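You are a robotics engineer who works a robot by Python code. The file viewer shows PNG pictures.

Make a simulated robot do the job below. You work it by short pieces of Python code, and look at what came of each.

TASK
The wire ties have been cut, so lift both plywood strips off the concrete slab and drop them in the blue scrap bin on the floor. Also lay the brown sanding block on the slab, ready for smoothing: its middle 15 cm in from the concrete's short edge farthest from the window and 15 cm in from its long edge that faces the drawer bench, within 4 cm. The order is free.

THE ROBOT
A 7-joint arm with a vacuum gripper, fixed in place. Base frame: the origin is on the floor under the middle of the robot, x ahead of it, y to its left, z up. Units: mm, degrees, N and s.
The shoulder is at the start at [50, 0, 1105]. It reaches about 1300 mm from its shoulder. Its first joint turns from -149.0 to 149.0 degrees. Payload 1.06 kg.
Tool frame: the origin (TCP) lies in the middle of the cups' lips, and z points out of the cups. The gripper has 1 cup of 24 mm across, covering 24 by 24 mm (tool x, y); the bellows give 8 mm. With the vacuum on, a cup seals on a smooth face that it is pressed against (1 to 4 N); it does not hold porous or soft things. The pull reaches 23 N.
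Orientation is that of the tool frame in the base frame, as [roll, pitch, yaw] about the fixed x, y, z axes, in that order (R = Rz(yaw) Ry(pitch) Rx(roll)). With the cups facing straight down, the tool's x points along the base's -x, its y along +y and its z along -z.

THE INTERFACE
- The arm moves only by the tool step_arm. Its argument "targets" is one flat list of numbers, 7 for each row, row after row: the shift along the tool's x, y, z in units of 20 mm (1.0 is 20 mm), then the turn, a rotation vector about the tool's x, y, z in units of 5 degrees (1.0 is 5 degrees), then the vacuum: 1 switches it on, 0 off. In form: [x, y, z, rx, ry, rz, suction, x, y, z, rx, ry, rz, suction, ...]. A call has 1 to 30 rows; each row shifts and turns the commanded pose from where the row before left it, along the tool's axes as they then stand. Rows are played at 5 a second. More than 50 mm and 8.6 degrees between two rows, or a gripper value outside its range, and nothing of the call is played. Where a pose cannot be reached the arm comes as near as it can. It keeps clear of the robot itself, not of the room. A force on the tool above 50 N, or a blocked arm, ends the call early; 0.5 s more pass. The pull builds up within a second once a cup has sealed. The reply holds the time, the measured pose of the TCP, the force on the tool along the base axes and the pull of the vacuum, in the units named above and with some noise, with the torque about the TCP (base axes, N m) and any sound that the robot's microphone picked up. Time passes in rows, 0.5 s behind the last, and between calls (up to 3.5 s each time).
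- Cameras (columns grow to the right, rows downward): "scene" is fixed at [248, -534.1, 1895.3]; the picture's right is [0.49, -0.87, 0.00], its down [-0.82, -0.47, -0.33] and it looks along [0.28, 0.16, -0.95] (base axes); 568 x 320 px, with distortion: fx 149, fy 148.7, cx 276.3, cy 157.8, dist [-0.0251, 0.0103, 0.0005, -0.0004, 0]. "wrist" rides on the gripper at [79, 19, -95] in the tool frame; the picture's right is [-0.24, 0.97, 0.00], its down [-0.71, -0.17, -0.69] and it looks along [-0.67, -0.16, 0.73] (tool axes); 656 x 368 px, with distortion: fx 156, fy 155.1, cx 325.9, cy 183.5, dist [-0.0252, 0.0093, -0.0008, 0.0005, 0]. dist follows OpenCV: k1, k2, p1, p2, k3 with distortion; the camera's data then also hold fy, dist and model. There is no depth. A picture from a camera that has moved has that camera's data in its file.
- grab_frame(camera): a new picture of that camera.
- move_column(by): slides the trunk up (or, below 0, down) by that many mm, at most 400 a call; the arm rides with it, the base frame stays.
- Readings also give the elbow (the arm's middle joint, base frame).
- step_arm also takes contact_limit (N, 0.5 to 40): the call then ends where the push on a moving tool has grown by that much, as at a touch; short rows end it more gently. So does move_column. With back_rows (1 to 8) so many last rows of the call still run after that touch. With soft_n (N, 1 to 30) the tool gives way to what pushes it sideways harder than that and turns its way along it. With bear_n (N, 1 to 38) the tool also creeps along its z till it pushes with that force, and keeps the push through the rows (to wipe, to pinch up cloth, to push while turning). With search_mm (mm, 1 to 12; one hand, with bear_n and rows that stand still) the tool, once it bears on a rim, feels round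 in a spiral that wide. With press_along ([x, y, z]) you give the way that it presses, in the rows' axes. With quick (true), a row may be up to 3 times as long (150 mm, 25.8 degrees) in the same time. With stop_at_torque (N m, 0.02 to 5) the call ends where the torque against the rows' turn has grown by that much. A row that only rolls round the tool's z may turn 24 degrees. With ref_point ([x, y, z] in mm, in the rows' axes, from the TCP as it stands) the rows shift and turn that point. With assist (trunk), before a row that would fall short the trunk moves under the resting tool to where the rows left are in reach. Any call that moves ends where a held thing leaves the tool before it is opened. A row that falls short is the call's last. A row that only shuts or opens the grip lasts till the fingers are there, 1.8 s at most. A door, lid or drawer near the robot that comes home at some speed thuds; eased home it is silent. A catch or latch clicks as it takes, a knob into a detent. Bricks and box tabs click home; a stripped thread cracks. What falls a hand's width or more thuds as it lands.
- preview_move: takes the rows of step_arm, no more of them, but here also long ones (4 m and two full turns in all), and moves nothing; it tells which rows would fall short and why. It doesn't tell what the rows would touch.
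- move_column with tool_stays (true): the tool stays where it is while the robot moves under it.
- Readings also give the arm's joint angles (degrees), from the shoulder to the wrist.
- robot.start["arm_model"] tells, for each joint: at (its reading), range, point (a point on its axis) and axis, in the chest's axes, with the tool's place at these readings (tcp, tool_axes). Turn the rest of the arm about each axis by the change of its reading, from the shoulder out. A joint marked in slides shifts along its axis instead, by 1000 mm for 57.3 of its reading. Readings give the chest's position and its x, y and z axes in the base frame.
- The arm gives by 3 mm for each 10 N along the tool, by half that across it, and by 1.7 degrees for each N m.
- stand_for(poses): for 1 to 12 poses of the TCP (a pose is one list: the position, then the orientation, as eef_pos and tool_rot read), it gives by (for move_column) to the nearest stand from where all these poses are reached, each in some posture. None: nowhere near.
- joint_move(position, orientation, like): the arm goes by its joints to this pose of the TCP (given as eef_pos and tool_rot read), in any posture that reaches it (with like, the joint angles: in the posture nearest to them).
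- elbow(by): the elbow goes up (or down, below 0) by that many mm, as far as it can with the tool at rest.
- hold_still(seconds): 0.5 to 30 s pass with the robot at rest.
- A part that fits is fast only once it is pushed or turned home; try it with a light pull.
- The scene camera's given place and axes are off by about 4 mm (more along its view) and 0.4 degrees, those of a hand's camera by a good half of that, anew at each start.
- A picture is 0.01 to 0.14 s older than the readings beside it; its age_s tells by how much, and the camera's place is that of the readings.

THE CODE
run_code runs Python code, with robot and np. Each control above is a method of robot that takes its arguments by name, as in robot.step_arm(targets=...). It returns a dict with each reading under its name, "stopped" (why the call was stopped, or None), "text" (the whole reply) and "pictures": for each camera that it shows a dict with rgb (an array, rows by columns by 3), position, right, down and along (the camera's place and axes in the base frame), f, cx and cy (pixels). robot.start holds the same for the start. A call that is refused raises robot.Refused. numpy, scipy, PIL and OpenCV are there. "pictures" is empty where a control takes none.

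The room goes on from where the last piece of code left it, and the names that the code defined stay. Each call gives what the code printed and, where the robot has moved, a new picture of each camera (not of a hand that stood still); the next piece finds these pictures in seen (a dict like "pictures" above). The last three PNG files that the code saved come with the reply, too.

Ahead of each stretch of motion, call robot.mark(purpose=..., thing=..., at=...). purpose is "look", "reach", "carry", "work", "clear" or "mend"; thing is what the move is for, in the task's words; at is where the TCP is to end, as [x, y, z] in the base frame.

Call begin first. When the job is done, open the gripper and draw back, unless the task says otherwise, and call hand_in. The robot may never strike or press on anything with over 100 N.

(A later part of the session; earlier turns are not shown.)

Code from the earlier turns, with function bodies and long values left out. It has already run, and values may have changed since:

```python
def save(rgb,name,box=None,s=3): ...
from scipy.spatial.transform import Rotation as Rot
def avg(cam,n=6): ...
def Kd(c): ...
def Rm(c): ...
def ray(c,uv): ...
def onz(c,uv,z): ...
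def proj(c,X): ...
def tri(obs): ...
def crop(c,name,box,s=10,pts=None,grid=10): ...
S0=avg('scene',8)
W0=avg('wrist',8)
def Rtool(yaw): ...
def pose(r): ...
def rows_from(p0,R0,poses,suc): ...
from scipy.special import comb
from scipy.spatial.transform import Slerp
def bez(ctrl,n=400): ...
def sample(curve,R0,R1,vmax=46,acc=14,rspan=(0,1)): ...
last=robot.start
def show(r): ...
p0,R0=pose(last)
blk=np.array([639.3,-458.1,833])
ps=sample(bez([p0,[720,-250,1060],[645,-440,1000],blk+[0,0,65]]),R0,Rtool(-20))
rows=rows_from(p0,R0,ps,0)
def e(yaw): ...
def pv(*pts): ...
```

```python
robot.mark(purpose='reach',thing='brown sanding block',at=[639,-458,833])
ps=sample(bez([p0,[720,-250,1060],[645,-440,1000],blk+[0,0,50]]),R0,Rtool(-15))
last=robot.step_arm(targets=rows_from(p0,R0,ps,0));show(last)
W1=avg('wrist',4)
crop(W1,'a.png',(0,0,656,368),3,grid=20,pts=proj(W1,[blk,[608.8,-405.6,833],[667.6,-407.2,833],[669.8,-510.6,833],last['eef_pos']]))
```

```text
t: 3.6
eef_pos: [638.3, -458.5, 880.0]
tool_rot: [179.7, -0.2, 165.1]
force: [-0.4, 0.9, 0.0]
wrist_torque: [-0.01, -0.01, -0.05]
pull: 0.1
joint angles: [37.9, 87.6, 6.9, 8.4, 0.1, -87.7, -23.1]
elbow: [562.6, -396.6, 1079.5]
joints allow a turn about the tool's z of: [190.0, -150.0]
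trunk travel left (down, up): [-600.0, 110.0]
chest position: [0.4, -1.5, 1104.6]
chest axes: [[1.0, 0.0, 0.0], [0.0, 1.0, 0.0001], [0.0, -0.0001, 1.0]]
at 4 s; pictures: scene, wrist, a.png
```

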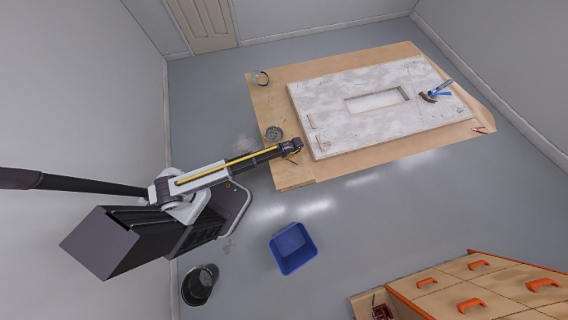

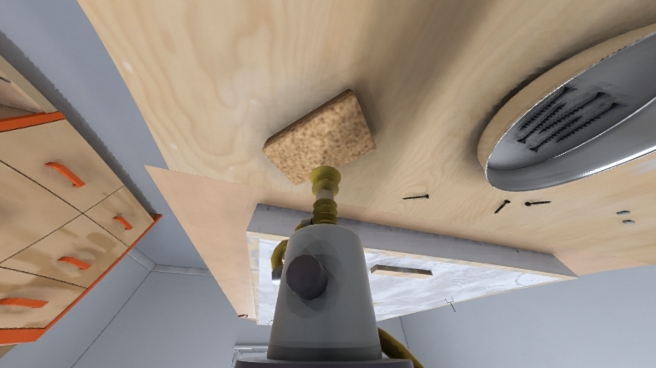

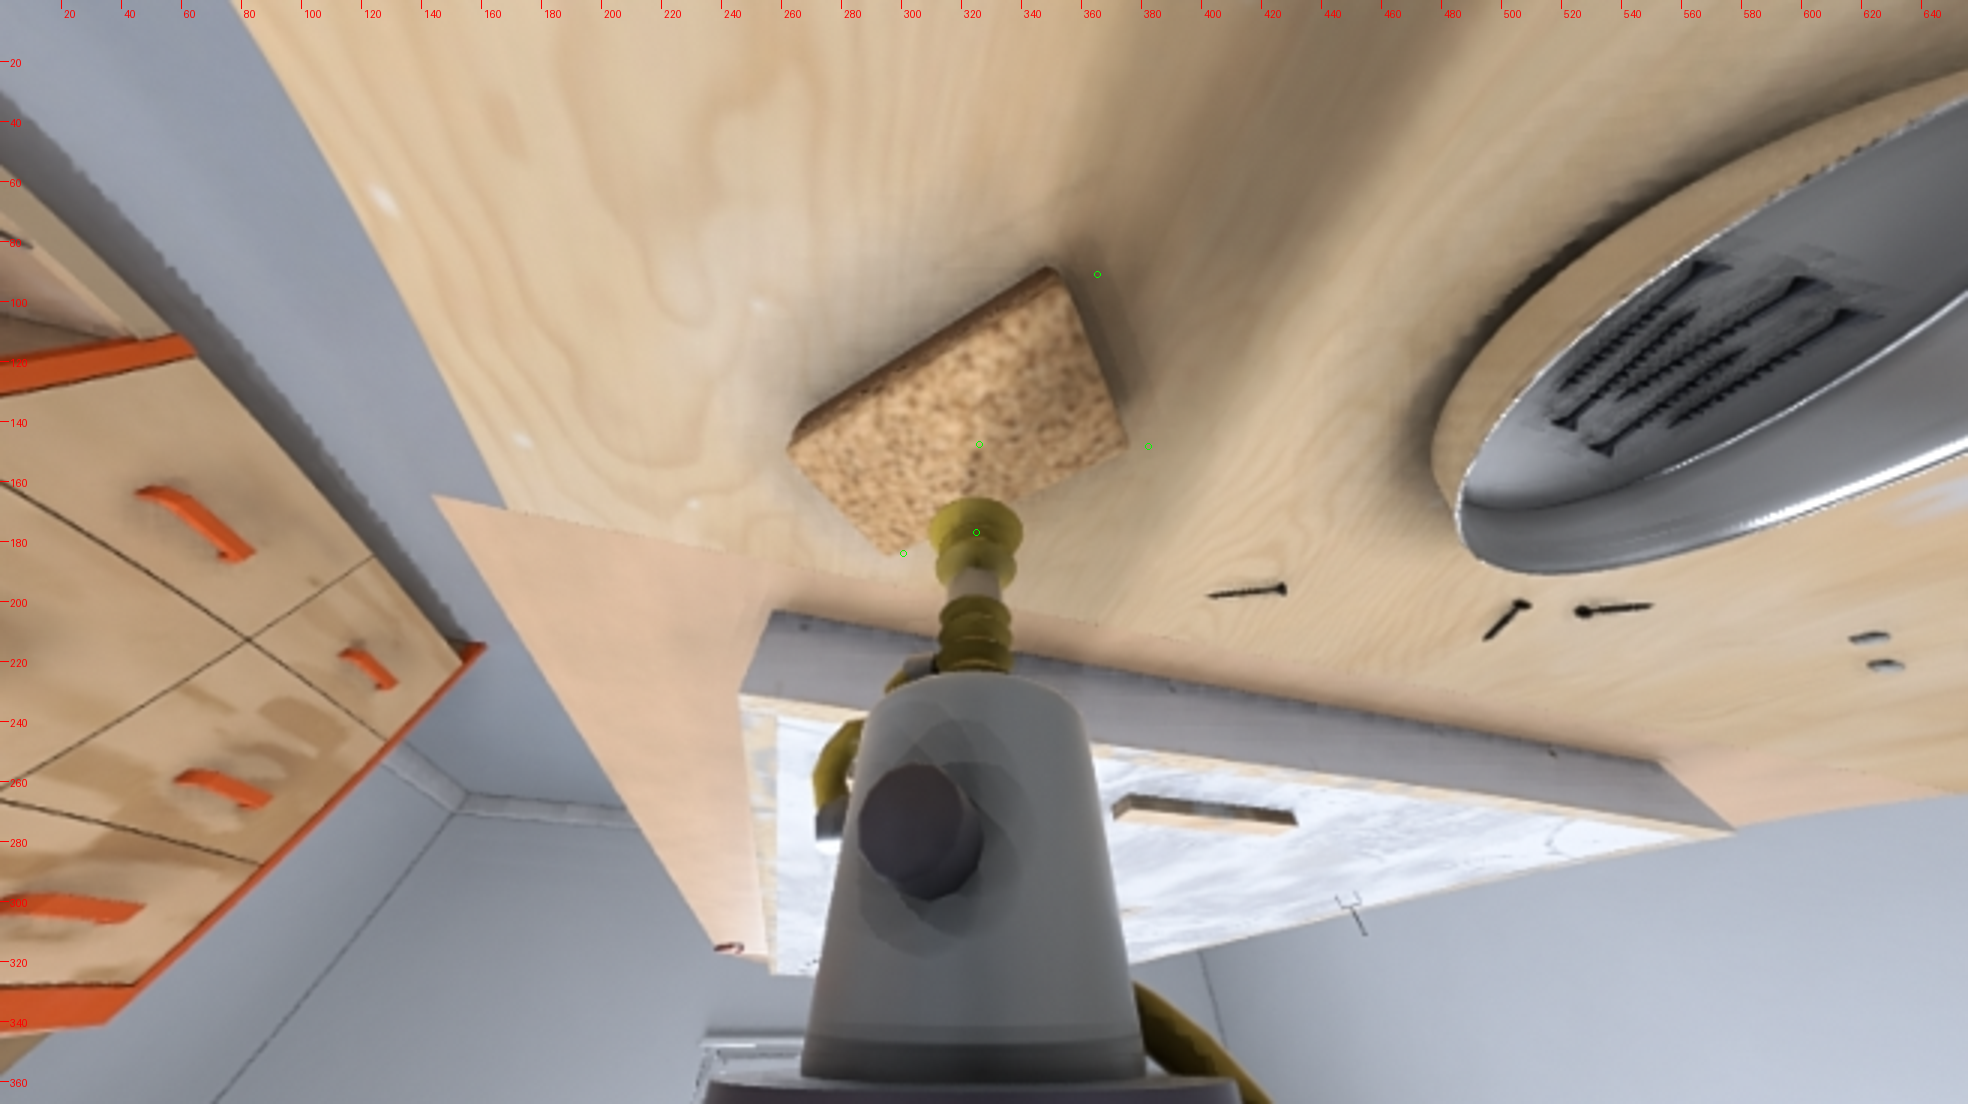

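```python
for k,(a,b) in {'b1':((35,49.5),(352.5,91.5)),'b2':((93,95),(376,148)),'b3':((52,108),(296,185.5)),'b1 bottom':((57,49.5),(349,88)),
 'screw tip':((172.5,146.5),(402,198)),'screw head':((187.5,147.3),(427.5,195.7)),'form c':((6.5,134.3),(245.7,230.7)),'form cb':((48.5,125),(257,203)),'conc':((32,146.5),(258.5,238)),
 'B1':((166.5,198.5),(370.5,269.5)),'B2':((217.5,212.5),(432,273))}.items():
    X,e_=tri([(W0,a),(W1,b)]);print(k,X,np.round(e_,1))
for z in (828,833):
    C=np.array([onz(W1,p,z) for p in [(352.5,91.5),(376,148),(296,185.5),(261.5,149.5)]]);print(C,C.mean(0))
crop(W1,'a.png',(240,75,400,200),8)
```

```text
b1 [ 608.2 -415.5  826.8] [2.4 2.4]
b2 [ 669.8 -413.4  827.8] [1.8 1.8]
b3 [ 673.  -521.   827.1] [0.2 0.2]
b1 bottom [ 608.6 -416.   802.7] [0.7 0.7]
screw tip [ 801.9 -400.3  801.9] [1. 1.]
screw head [ 813.1 -362.   803.8] [0.5 0.5]
form c [ 695.  -625.4  854.4] [0.1 0.1]
form cb [ 694.8 -625.   800.8] [0.2 0.2]
conc [ 721.8 -626.4  853.8] [0.3 0.3]
B1 [ 922.3 -504.7  862.1] [1.4 1.4]
B2 [1010.4 -393.3  865.8] [1.5 1.5]
[[ 605.6 -414.7  828. ]
 [ 667.6 -412.7  828. ]
 [ 672.6 -520.6  828. ]
 [ 610.7 -521.3  828. ]] [ 639.1 -467.3  828. ]
[[ 604.3 -414.9  833. ]
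 [ 664.2 -413.   833. ]
 [ 669.  -517.1  833. ]
 [ 609.2 -517.8  833. ]] [ 636.6 -465.7  833. ]
at 4 s; pictures: a.png
```

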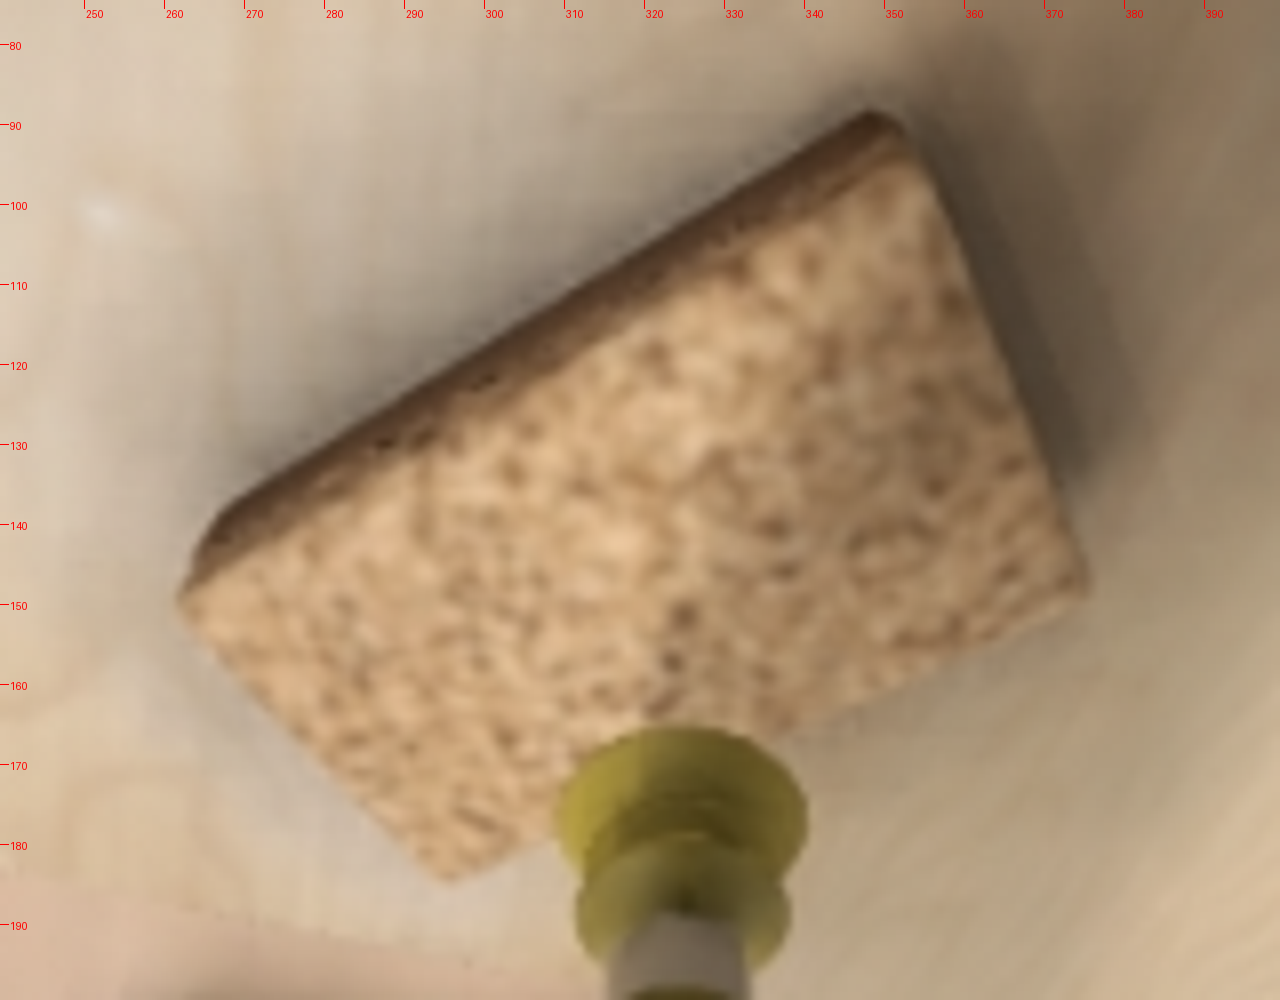

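```python
def go(ctrl,yaw,suc,**kw):
    global last
    p,R=pose(last)
    sk={k:kw.pop(k) for k in ('vmax','acc','rspan') if k in kw}
    ps=sample(bez([p]+list(ctrl)),R,Rtool(yaw),**sk)
    last=robot.step_arm(targets=rows_from(p,R,ps,suc),**kw);show(last);return last
def touch(depth,suc,lim=3,step=3):
    global last
    p,R=pose(last);n=int(np.ceil(depth/step))
    ps=[(p-np.array([0,0,depth*(i+1)/n]),R) for i in range(n)]
    last=robot.step_arm(targets=rows_from(p,R,ps,suc),contact_limit=lim);show(last);return last
robot.mark(purpose='reach',thing='brown sanding block',at=[639.5,-467.5,826])
go([[639.5,-467.5,860],[639.5,-467.5,837]],-15,0)
touch(20,1,lim=2.5)
```

```text
t: 4.9
eef_pos: [640.7, -468.0, 838.4]
tool_rot: [-179.9, 0.3, 165.2]
force: [0.4, 0.4, 0.4]
wrist_torque: [0.03, -0.01, -0.02]
pull: 0.0
joint angles: [38.3, 84.4, 7.1, 8.7, -0.1, -84.1, -23.5]
elbow: [561.6, -402.9, 1039.3]
joints allow a turn about the tool's z of: [190.0, -150.0]
trunk travel left (down, up): [-600.0, 110.0]
chest position: [0.4, -1.4, 1104.6]
chest axes: [[1.0, 0.0, 0.0], [0.0, 1.0, 0.0], [0.0, 0.0, 1.0]]
t: 6.3
eef_pos: [641.1, -466.0, 830.6]
tool_rot: [-179.9, 0.2, 165.2]
force: [-0.4, -0.7, -0.3]
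wrist_torque: [0.02, 0.0, 0.0]
pull: 23.1
joint angles: [38.3, 83.8, 7.2, 8.7, -0.1, -83.5, -23.4]
elbow: [561.5, -403.4, 1033.6]
joints allow a turn about the tool's z of: [190.0, -150.0]
trunk travel left (down, up): [-600.0, 110.0]
chest position: [0.4, -1.4, 1104.6]
chest axes: [[1.0, 0.0, 0.0], [0.0, 1.0, 0.0], [0.0, 0.0, 1.0]]
stopped in row 5: the force on the tool changed by as much as was asked; the commanded pose now lies on the row's line, as far along as the tool got
at 6 s; pictures: scene, wrist
```

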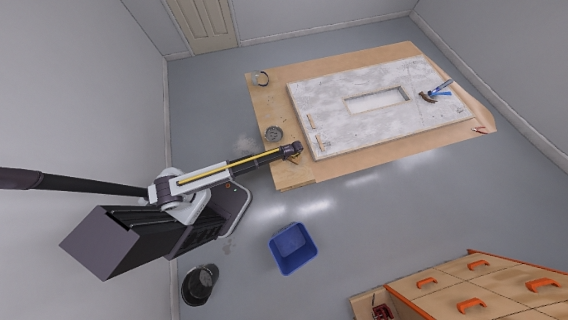

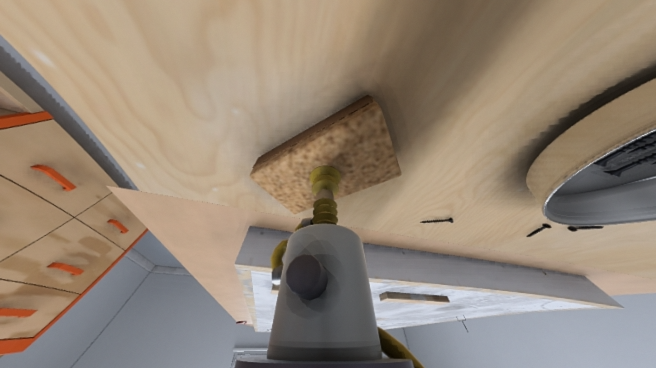

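```python
goal=np.array([932.5,-625.5])
p,R=pose(last)
ctrl=[p+[0,0,130],[720,-510,990],[925,-621,985],[*goal,912]]
cv=bez([p]+ctrl);ps=sample(cv,R,Rtool(-63),rspan=(.12,.95),vmax=40,acc=12)
print(np.array([q for q,_ in ps]))
pr=robot.preview_move(targets=rows_from(p,R,ps,1))['text'];print(pr)
if pr.startswith('every row'):
    robot.mark(purpose='carry',thing='brown sanding block',at=[932.5,-625.5,884])
    last=robot.step_arm(targets=rows_from(p,R,ps,1));show(last)
    W2=avg('wrist',4);S2=avg('scene',2)
    crop(W2,'a.png',(0,0,656,368),3,grid=20,pts=proj(W2,[[721,-626,855],[695,-625.4,855],[*goal,855]]))
```

```text
[[ 641.2 -466.1  838.8]
 [ 642.7 -466.9  858.7]
 [ 649.7 -470.7  889.3]
 [ 668.  -480.9  922. ]
 [ 695.5 -496.   945.1]
 [ 727.5 -513.5  959.2]
 [ 761.1 -531.9  966.7]
 [ 795.3 -550.6  969.5]
 [ 829.6 -569.3  968.2]
 [ 863.6 -587.8  962.7]
 [ 896.5 -605.8  951.7]
 [ 920.4 -618.8  935.8]
 [ 930.7 -624.5  919.9]
 [ 932.5 -625.5  912. ]]
every row is in reach
t: 9.7
eef_pos: [934.1, -627.3, 912.9]
tool_rot: [-179.7, -0.1, 116.7]
force: [0.3, -0.2, -0.1]
wrist_torque: [0.01, 0.0, -0.02]
pull: 22.9
joint angles: [35.4, 90.0, 16.6, 18.0, -0.1, -90.1, 27.9]
elbow: [848.9, -569.4, 1105.0]
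joints allow a turn about the tool's z of: [140.0, -200.0]
trunk travel left (down, up): [-600.0, 110.0]
chest position: [0.5, -1.4, 1104.6]
chest axes: [[1.0, 0.0, -0.0001], [0.0, 1.0, 0.0], [0.0001, 0.0, 1.0]]
at 10 s; pictures: scene, wrist, a.png
```

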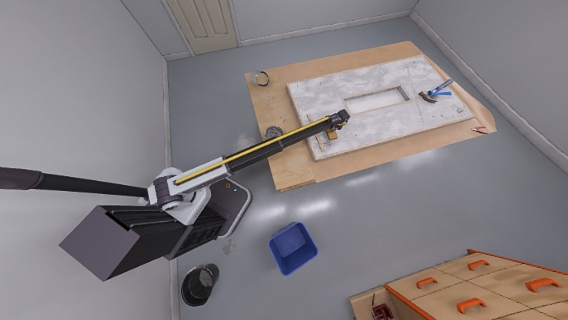

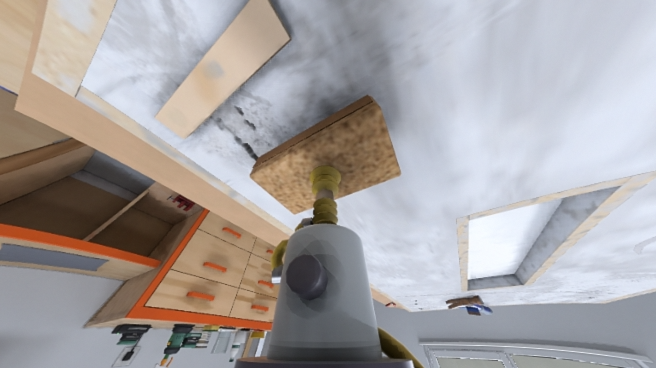

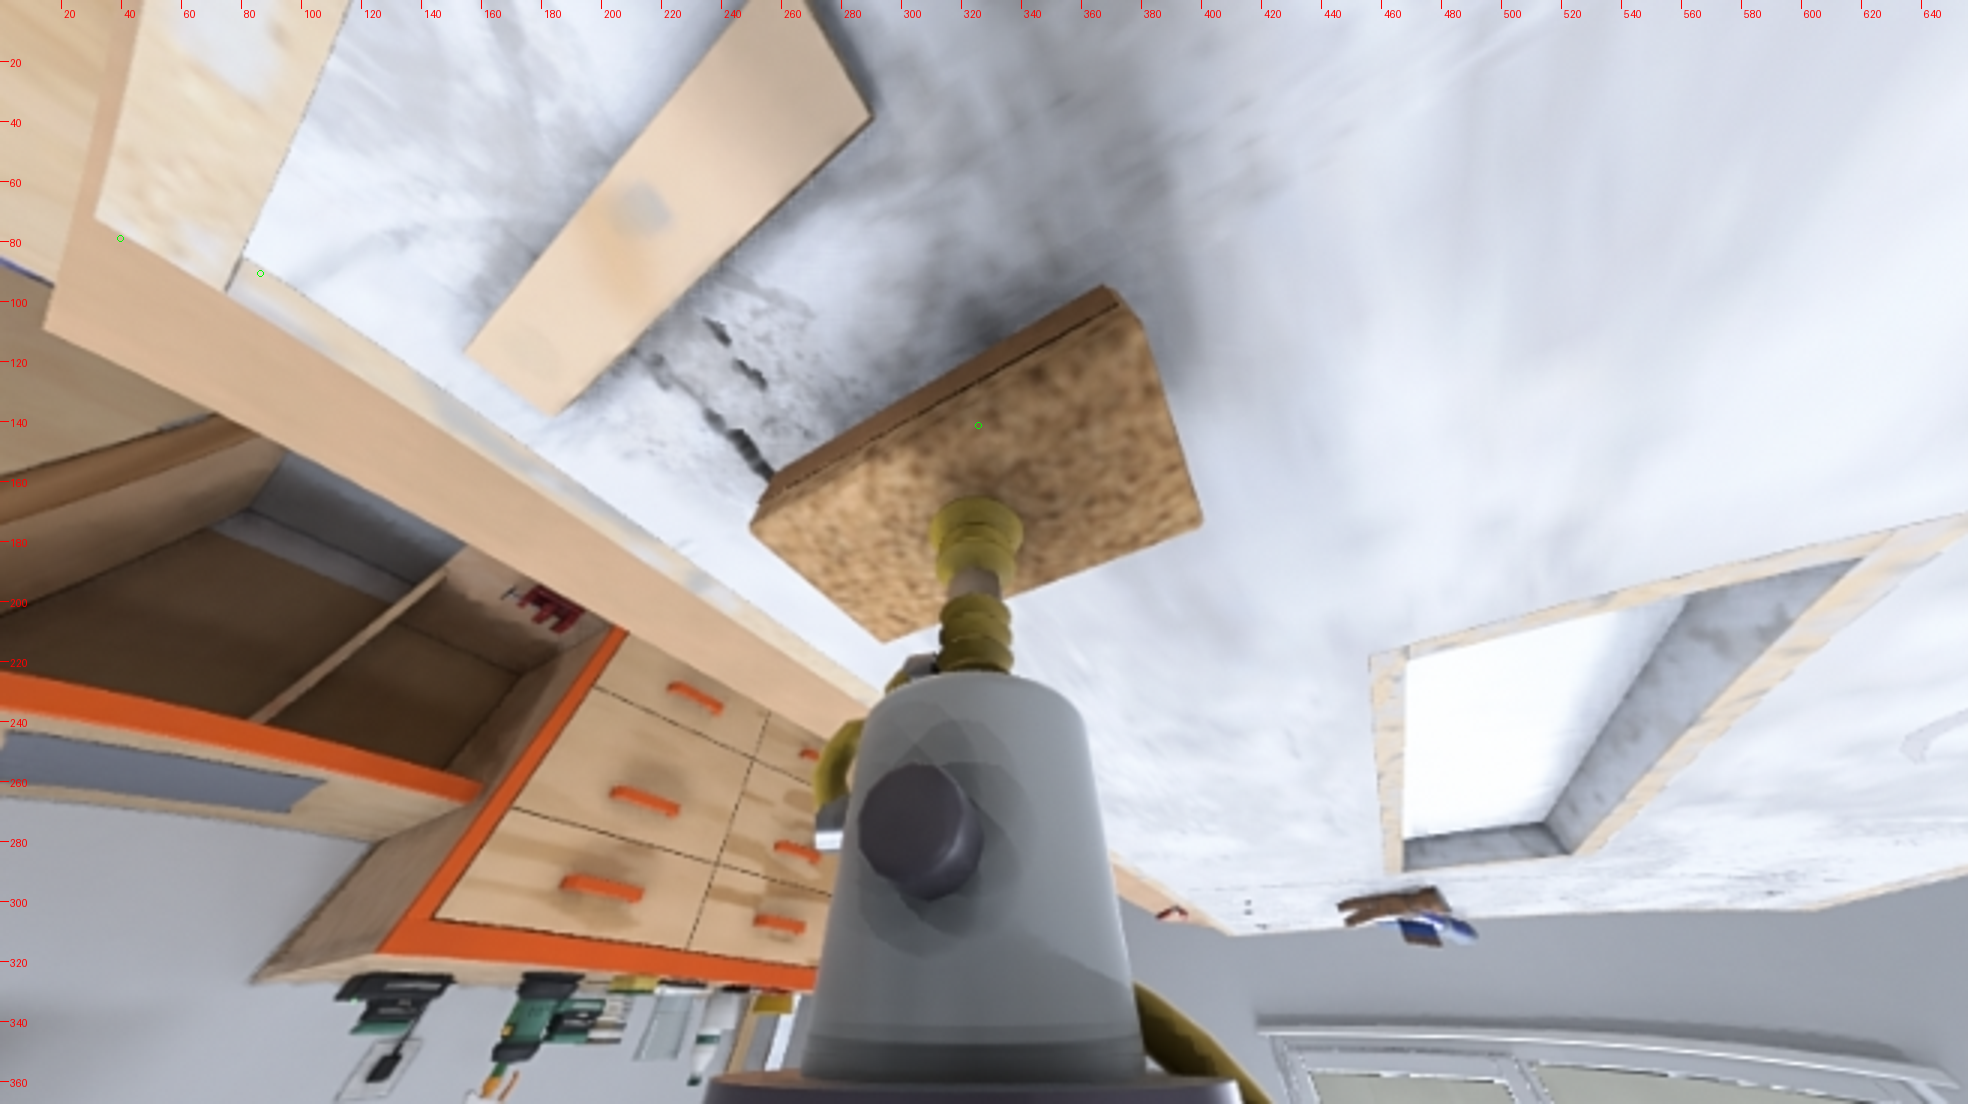

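```python
for k,o in {'conc':[(W0,(32,146.5)),(W1,(258.5,238)),(W2,(80.5,85))],'form':[(W0,(6.5,134.3)),(W1,(245.7,230.7)),(W2,(31,72))],
 'A1':[(W0,(62.5,169.5)),(W2,(154.5,116.5))],'A2':[(W0,(67.5,176)),(W2,(184,138))],'A3':[(W0,(140.5,195)),(W2,(290,38.5))],
 'mark':[(W0,(101,190)),(W2,(248,148))],'mark2':[(W0,(111,189)),(W2,(250,124))],'hole':[(W0,(183,244)),(W2,(455.5,218))]}.items():
    X,e_=tri(o);print(k,X,np.round(e_,1))
for z in (854,857):
    print(z,[onz(W2,p,z) for p in [(80.5,85),(115,0),(290,229),(180,157)]])
pt=pose(last)[0]
C=np.array([onz(W2,p,pt[2]) for p in [(380,105),(400.5,174),(294,213.5),(249,174.5)]]);print(C,C.mean(0),pt)
crop(W2,'a.png',(140,0,330,200),7)
```

```text
conc [ 720.6 -622.8  855.4] [1.2 1.2 0.8]
form [ 694.2 -622.2  855.6] [0.9 1.1 0.9]
A1 [ 775.8 -630.4  866.2] [0.3 0.3]
A2 [ 792.9 -648.3  865.8] [0.7 0.7]
A3 [ 889.6 -551.9  866.4] [1.5 1.5]
mark [ 851.5 -650.3  859.1] [0.6 0.6]
mark2 [ 855.6 -622.8  857.6] [0.6 0.6]
hole [1177.3 -711.4  860.1] [1.7 1.7]
854 [array([ 719. , -622.5,  854. ]), array([ 780. , -560.8,  854. ]), array([ 908.3, -817. ,  854. ]), array([ 769.5, -684.2,  854. ])]
857 [array([ 722.8, -621.1,  857. ]), array([ 782.6, -560.5,  857. ]), array([ 908.4, -811.7,  857. ]), array([ 772.3, -681.5,  857. ])]
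[[ 950.6 -566.2  912.9]
 [ 989.6 -609.4  912.9]
 [ 912.6 -681.4  912.9]
 [ 873.  -637.2  912.9]] [ 931.5 -623.5  912.9] [ 934.1 -627.3  912.9]
at 10 s; pictures: a.png
```

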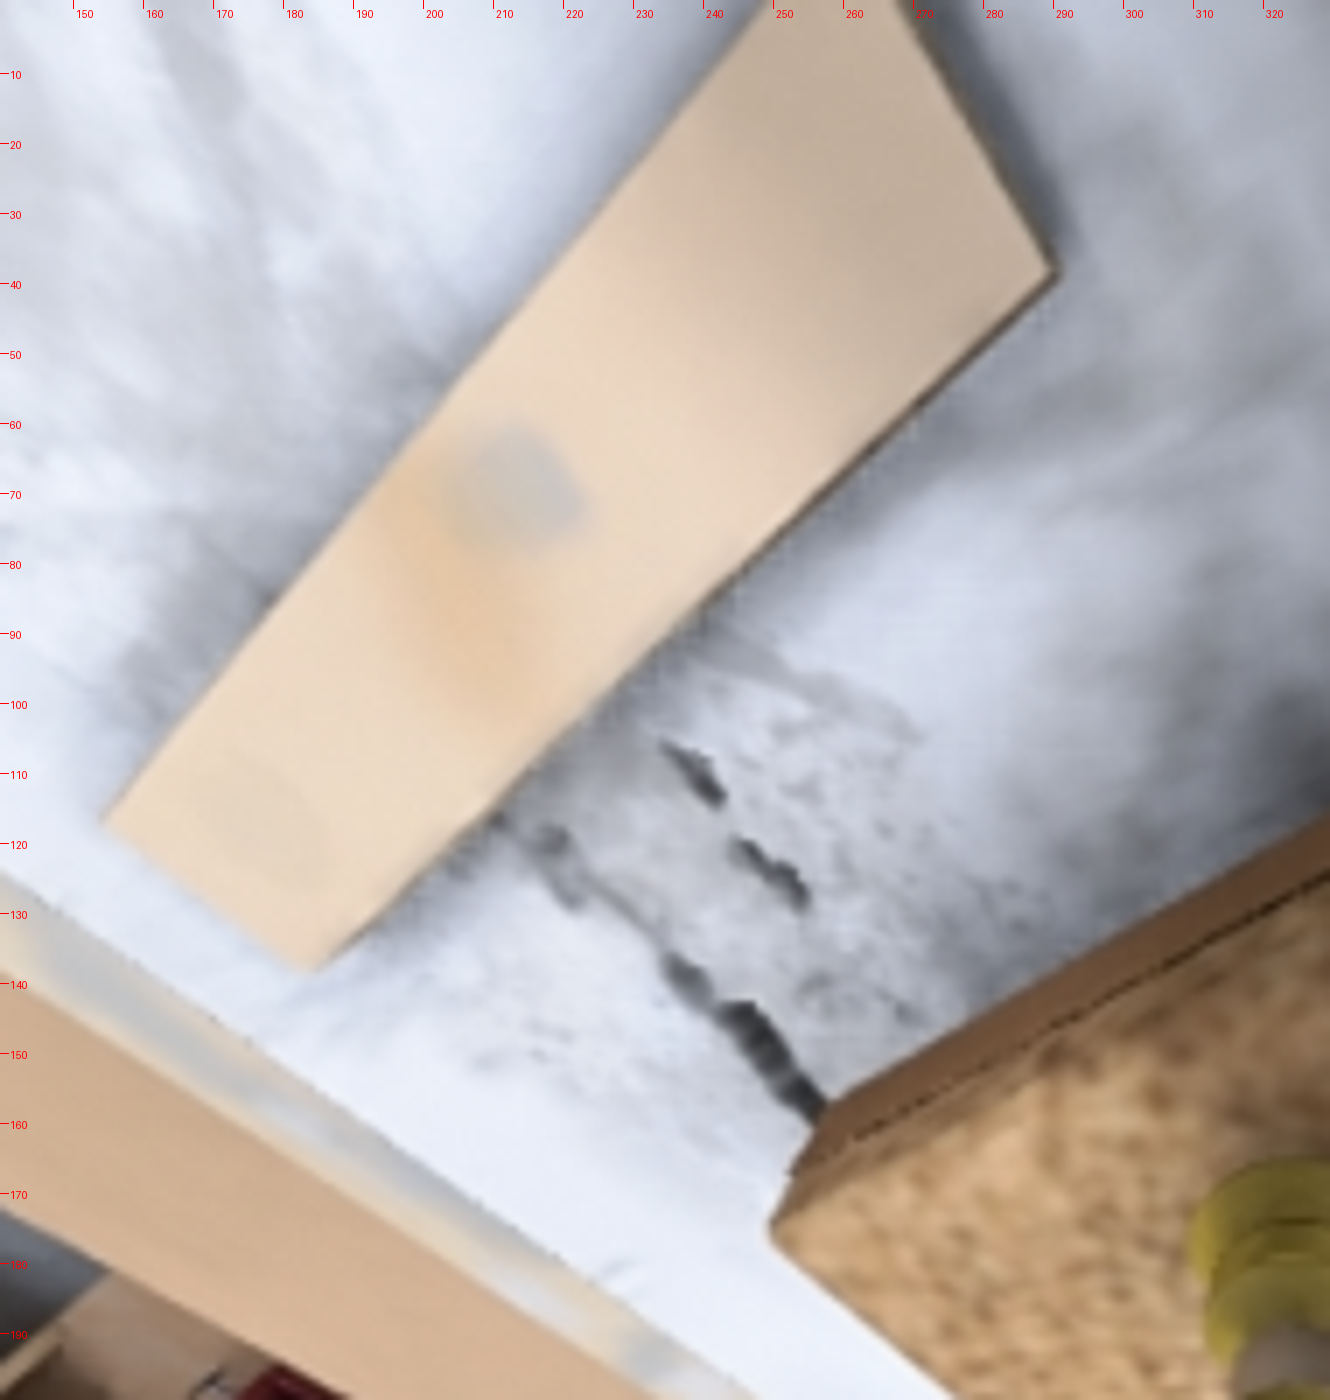

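```python
touch(36,1,lim=3,step=4)
```

```text
t: 12.0
eef_pos: [931.5, -627.0, 884.5]
tool_rot: [-179.7, -0.1, 116.7]
force: [-0.3, 0.0, -0.4]
wrist_torque: [-0.04, -0.04, 0.02]
pull: 23.2
joint angles: [35.4, 88.5, 16.6, 18.0, -0.1, -88.7, 27.9]
elbow: [852.1, -569.6, 1079.4]
joints allow a turn about the tool's z of: [140.0, -200.0]
trunk travel left (down, up): [-600.0, 110.0]
chest position: [0.4, -1.4, 1104.6]
chest axes: [[1.0, 0.0, 0.0], [0.0, 1.0, 0.0], [0.0, 0.0, 1.0]]
stopped in row 9: the force on the tool changed by as much as was asked; the commanded pose now lies on the row's line, as far along as the tool got
at 12 s; pictures: scene, wrist
```

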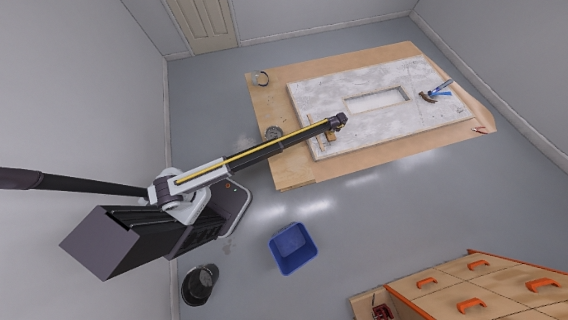

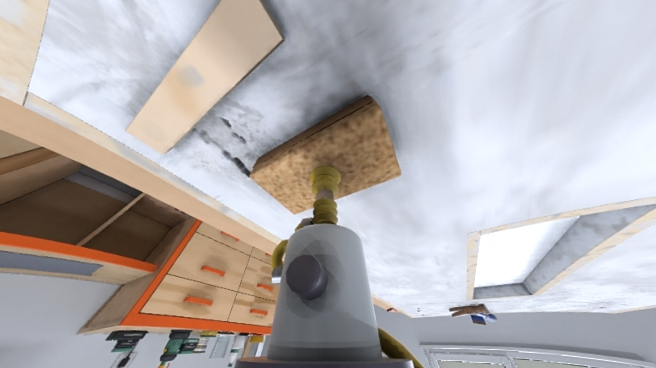

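```python
W3=avg('wrist',4)
crop(W3,'a.png',(110,0,300,170),8)
for k,o in {'A1':[(W0,(62.5,169.5)),(W2,(154,116.7)),(W3,(126,130))],'A2':[(W0,(67.5,176)),(W2,(183.7,138.3)),(W3,(162,154))],'A3':[(W0,(140.5,195)),(W2,(290,38.3)),(W3,(283,38))]}.items():
    X,e_=tri(o);print(k,X,np.round(e_,1),onz(W2,o[1][1],866.5),onz(W3,o[2][1],866.5))
```

```text
A1 [ 775.6 -630.1  866.7] [0.  0.5 0.4] [ 775.9 -630.3  866.5] [ 774.8 -630.1  866.5]
A2 [ 792.6 -647.8  866.6] [0.1 1.1 0.9] [ 793.9 -647.5  866.5] [ 791.1 -648.2  866.5]
A3 [ 889.7 -551.2  866.6] [1.8 1.4 0.7] [ 891.1 -551.2  866.5] [ 890.  -550.6  866.5]
at 12 s; pictures: a.png
```

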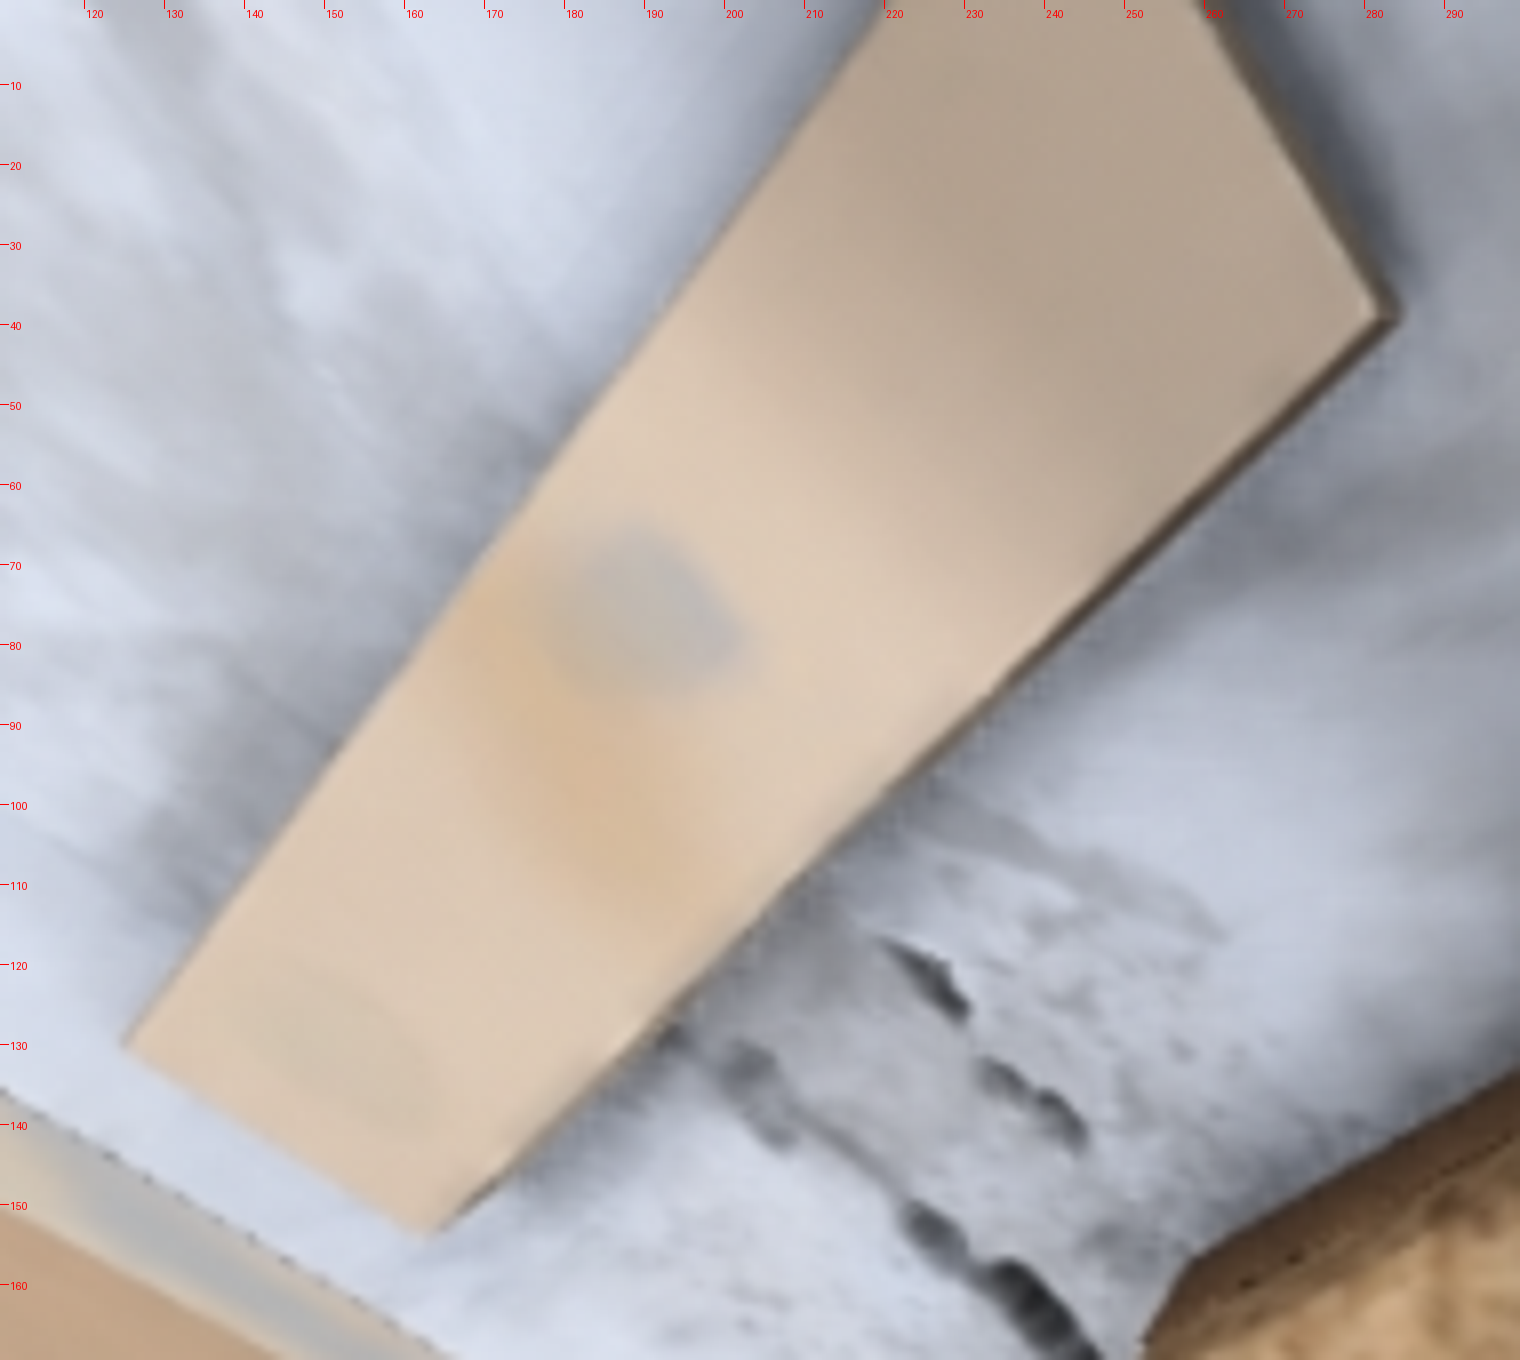

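```python
robot.mark(purpose='clear',thing='brown sanding block',at=[931.5,-627,910])
last=robot.step_arm(targets=[0,0,0,0,0,0,0]);print(last['pull'],last['eef_pos'])
if last['pull']<1.5:
    robot.mark(purpose='reach',thing='plywood strip',at=[832.5,-590.7,866])
    p,_=pose(last)
    go([p+[0,0,65],[835,-592,950],[832.5,-590.7,884]],-108,0,rspan=(.1,.95),vmax=30,acc=10)
    W4=avg('wrist',4)
    pt=pose(last)[0]
    crop(W4,'a.png',(230,40,420,230),7,pts=proj(W4,[pt,[pt[0],pt[1],866.5],[775.6,-630.1,866.5],[792.6,-647.8,866.5],[889.7,-551.2,866.5]]))
```

```text
0.2 [931.5, -627.0, 884.4]
t: 14.9
eef_pos: [832.6, -591.0, 883.5]
tool_rot: [180.0, 0.0, 72.0]
force: [0.0, 0.2, -0.4]
wrist_torque: [-0.02, 0.0, -0.04]
pull: 0.1
joint angles: [37.1, 88.4, 13.7, 15.0, 0.0, -88.4, 70.9]
elbow: [753.0, -532.2, 1081.8]
joints allow a turn about the tool's z of: [100.0, -240.0]
trunk travel left (down, up): [-600.0, 110.0]
chest position: [0.4, -1.5, 1104.6]
chest axes: [[1.0, 0.0, 0.0], [0.0, 1.0, 0.0], [0.0, 0.0, 1.0]]
at 15 s; pictures: scene, wrist, a.png
```

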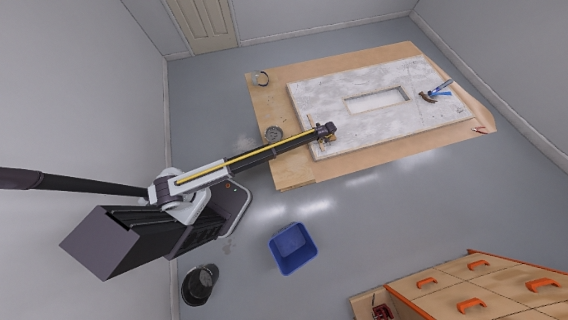

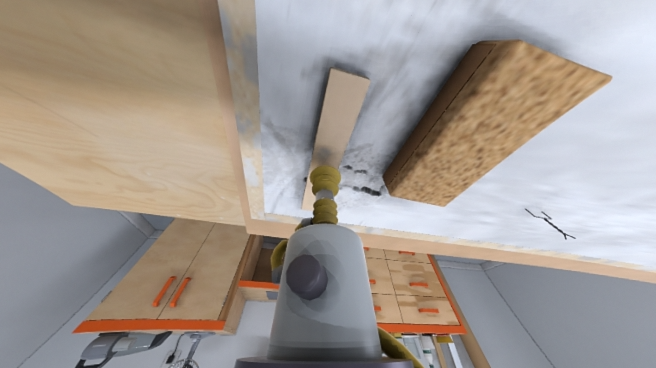

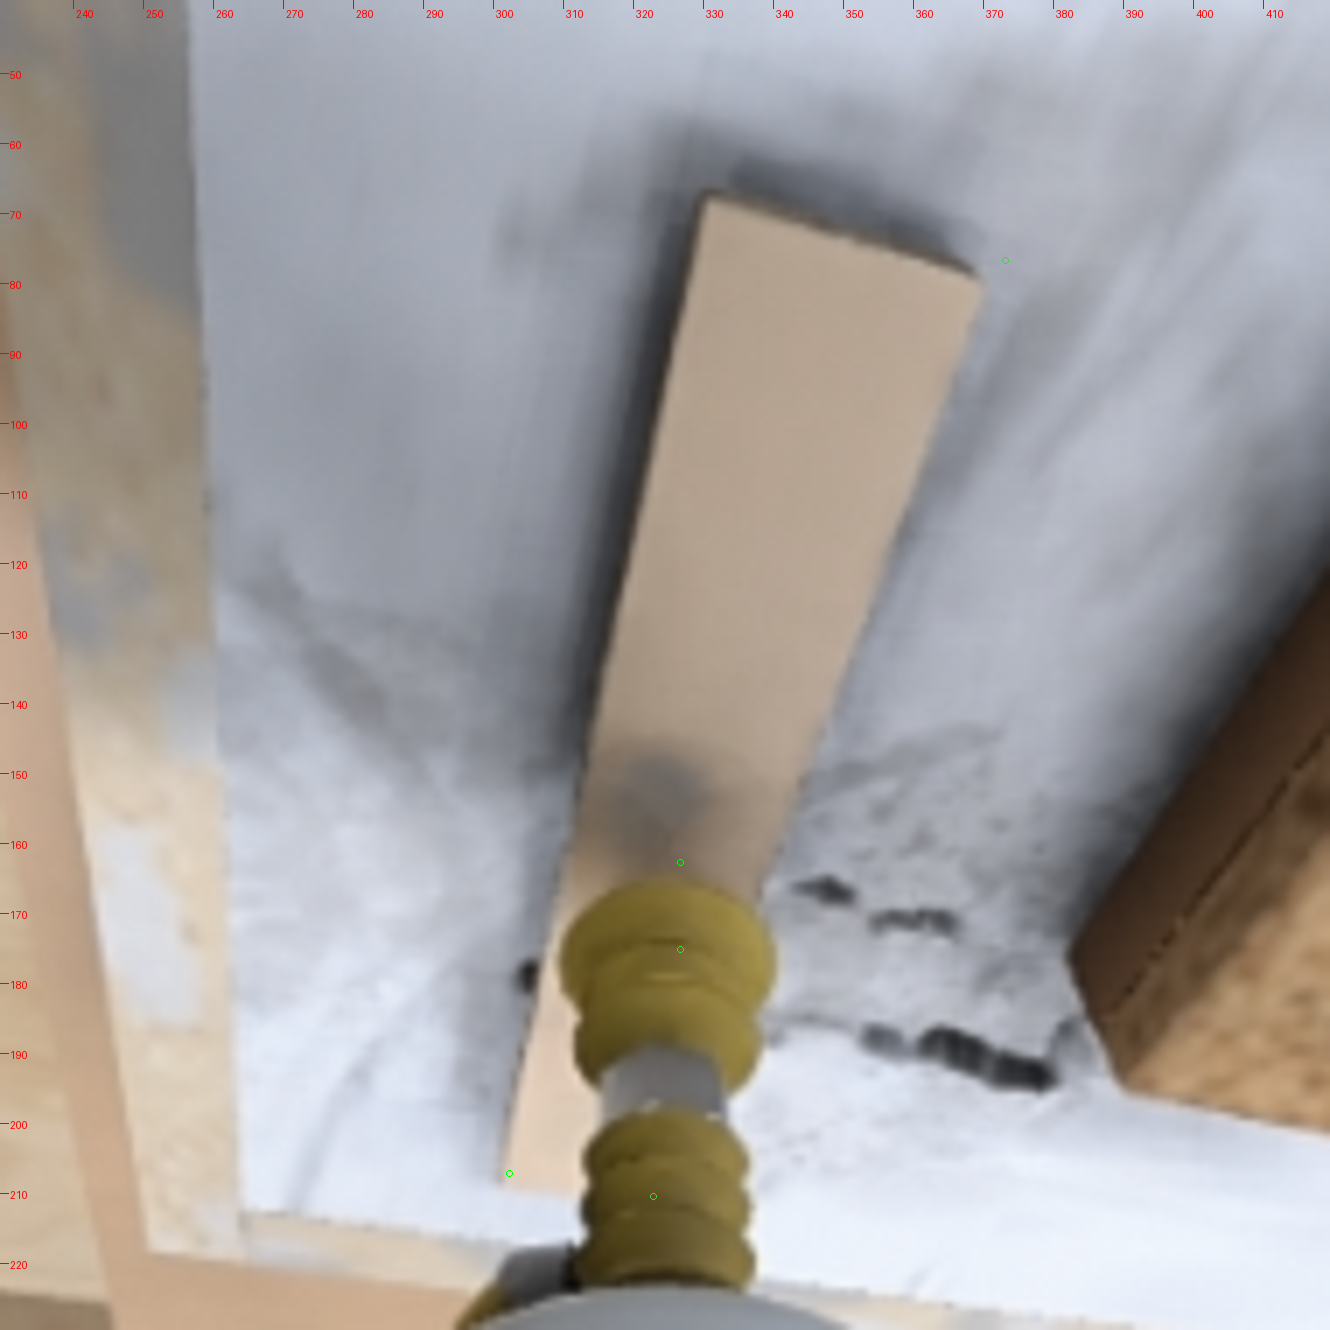

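```python
touch(24,1,lim=2.5,step=3)
```

```text
t: 17.0
eef_pos: [832.7, -591.7, 865.1]
tool_rot: [180.0, 0.0, 72.1]
force: [0.9, -0.9, 0.3]
wrist_torque: [0.0, 0.0, 0.0]
pull: 22.8
joint angles: [37.1, 87.3, 13.7, 15.0, 0.0, -87.3, 70.9]
elbow: [753.3, -531.1, 1063.2]
joints allow a turn about the tool's z of: [100.0, -240.0]
trunk travel left (down, up): [-600.0, 110.0]
chest position: [0.4, -1.4, 1104.6]
chest axes: [[1.0, 0.0, 0.0], [0.0, 1.0, 0.0], [0.0, 0.0, 1.0]]
stopped in row 8: the force on the tool changed by as much as was asked; the commanded pose now lies on the row's line, as far along as the tool got
at 17 s; pictures: scene, wrist
```

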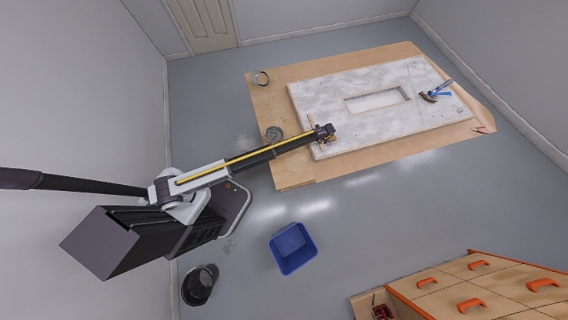

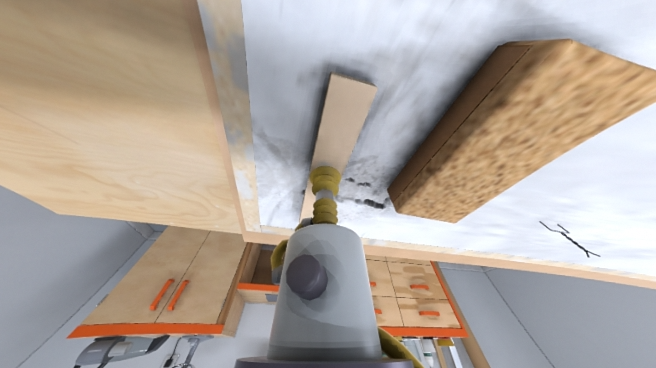

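```python
binc=np.array([30,-818.])
def clearance(ps):
    # table as a solid below z=860 (slab height), in table coordinates from its near right corner
    c=np.array([363,-466.]);u=np.array([.703,-.711]);v=np.array([.711,.703])
    def d(X):
        a=(X[:2]-c)@u;b=(X[:2]-c)@v
        return np.linalg.norm([max(-a,0),max(-b,0),max(X[2]-857,0)])
    for q,_ in ps:
        w=q+[0,0,193];s=np.array([50,0,1105.])
        print(np.round(q),'tcp',round(d(q)),'arm',round(min(d(s+(w-s)*t) for t in np.linspace(0,1,40))),'to bin axis',round(np.linalg.norm(q[:2]-binc)))
p,R=pose(last)
ctrl=[p+[0,0,150],[560,-720,1000],[30,-830,1000],[*binc,640],[*binc,340]]
ps=sample(bez([p]+ctrl),R,Rtool(-108),vmax=49,acc=14);print(len(ps));clearance(ps)
print(robot.preview_move(targets=rows_from(p,R,ps[:30],1))['text'])
```

```text
30
[ 832. -592.  875.] tcp 18 arm 211 to bin axis 833
[ 827. -594.  897.] tcp 40 arm 233 to bin axis 827
[ 806. -603.  925.] tcp 68 arm 256 to bin axis 805
[ 767. -618.  948.] tcp 91 arm 269 to bin axis 763
[ 723. -634.  961.] tcp 104 arm 277 to bin axis 717
[ 679. -650.  968.] tcp 111 arm 282 to bin axis 670
[ 633. -665.  971.] tcp 114 arm 284 to bin axis 622
[ 588. -679.  970.] tcp 113 arm 285 to bin axis 575
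[ 542. -693.  967.] tcp 115 arm 284 to bin axis 527
[ 497. -707.  961.] tcp 128 arm 281 to bin axis 480
[ 451. -720.  953.] tcp 150 arm 279 to bin axis 433
[ 406. -732.  941.] tcp 178 arm 279 to bin axis 386
[ 362. -744.  927.] tcp 208 arm 280 to bin axis 340
[ 319. -756.  910.] tcp 241 arm 283 to bin axis 296
[ 277. -766.  890.] tcp 274 arm 287 to bin axis 253
[ 237. -776.  866.] tcp 308 arm 292 to bin axis 211
[ 199. -785.  838.] tcp 341 arm 297 to bin axis 172
[ 164. -793.  806.] tcp 371 arm 302 to bin axis 137
[ 133. -800.  770.] tcp 398 arm 307 to bin axis 105
[ 106. -806.  731.] tcp 421 arm 311 to bin axis 77
[  83. -810.  690.] tcp 441 arm 314 to bin axis 54
[  66. -813.  645.] tcp 456 arm 317 to bin axis 36
[  52. -816.  599.] tcp 467 arm 319 to bin axis 22
[  42. -817.  553.] tcp 475 arm 320 to bin axis 12
[  36. -818.  505.] tcp 480 arm 321 to bin axis 6
[  32. -818.  458.] tcp 483 arm 323 to bin axis 2
[  30. -818.  410.] tcp 484 arm 324 to bin axis 1
[  30. -818.  373.] tcp 484 arm 324 to bin axis 0
[  30. -818.  350.] tcp 484 arm 324 to bin axis 0
[  30. -818.  340.] tcp 484 arm 324 to bin axis 0
every row is in reach
at 17 s; pictures: scene, wrist
```

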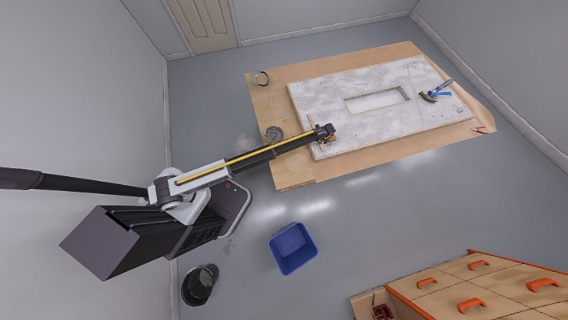

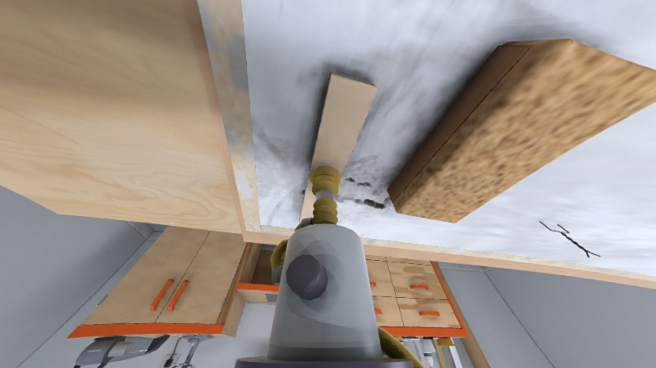

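```python
robot.mark(purpose='carry',thing='plywood strip',at=[30,-818,340])
last=robot.step_arm(targets=rows_from(p,R,ps,1));show(last)
W5=avg('wrist',3);S5=avg('scene',3)
crop(W5,'a.png',(0,0,656,368),2,grid=20)
crop(S5,'b.png',(230,190,340,290),8)
```

```text
t: 23.3
eef_pos: [32.1, -818.0, 338.7]
tool_rot: [180.0, 0.0, 72.1]
force: [0.4, 0.3, -0.6]
wrist_torque: [0.0, -0.03, -0.01]
pull: 23.0
joint angles: [91.3, 54.9, 14.4, 15.3, 0.0, -54.9, 16.7]
elbow: [35.0, -735.9, 589.0]
joints allow a turn about the tool's z of: [150.0, -190.0]
trunk travel left (down, up): [-600.0, 110.0]
chest position: [0.3, -1.4, 1104.6]
chest axes: [[1.0, 0.0, 0.0001], [0.0, 1.0, 0.0], [-0.0001, 0.0, 1.0]]
at 23 s; pictures: scene, wrist, a.png, b.png
```

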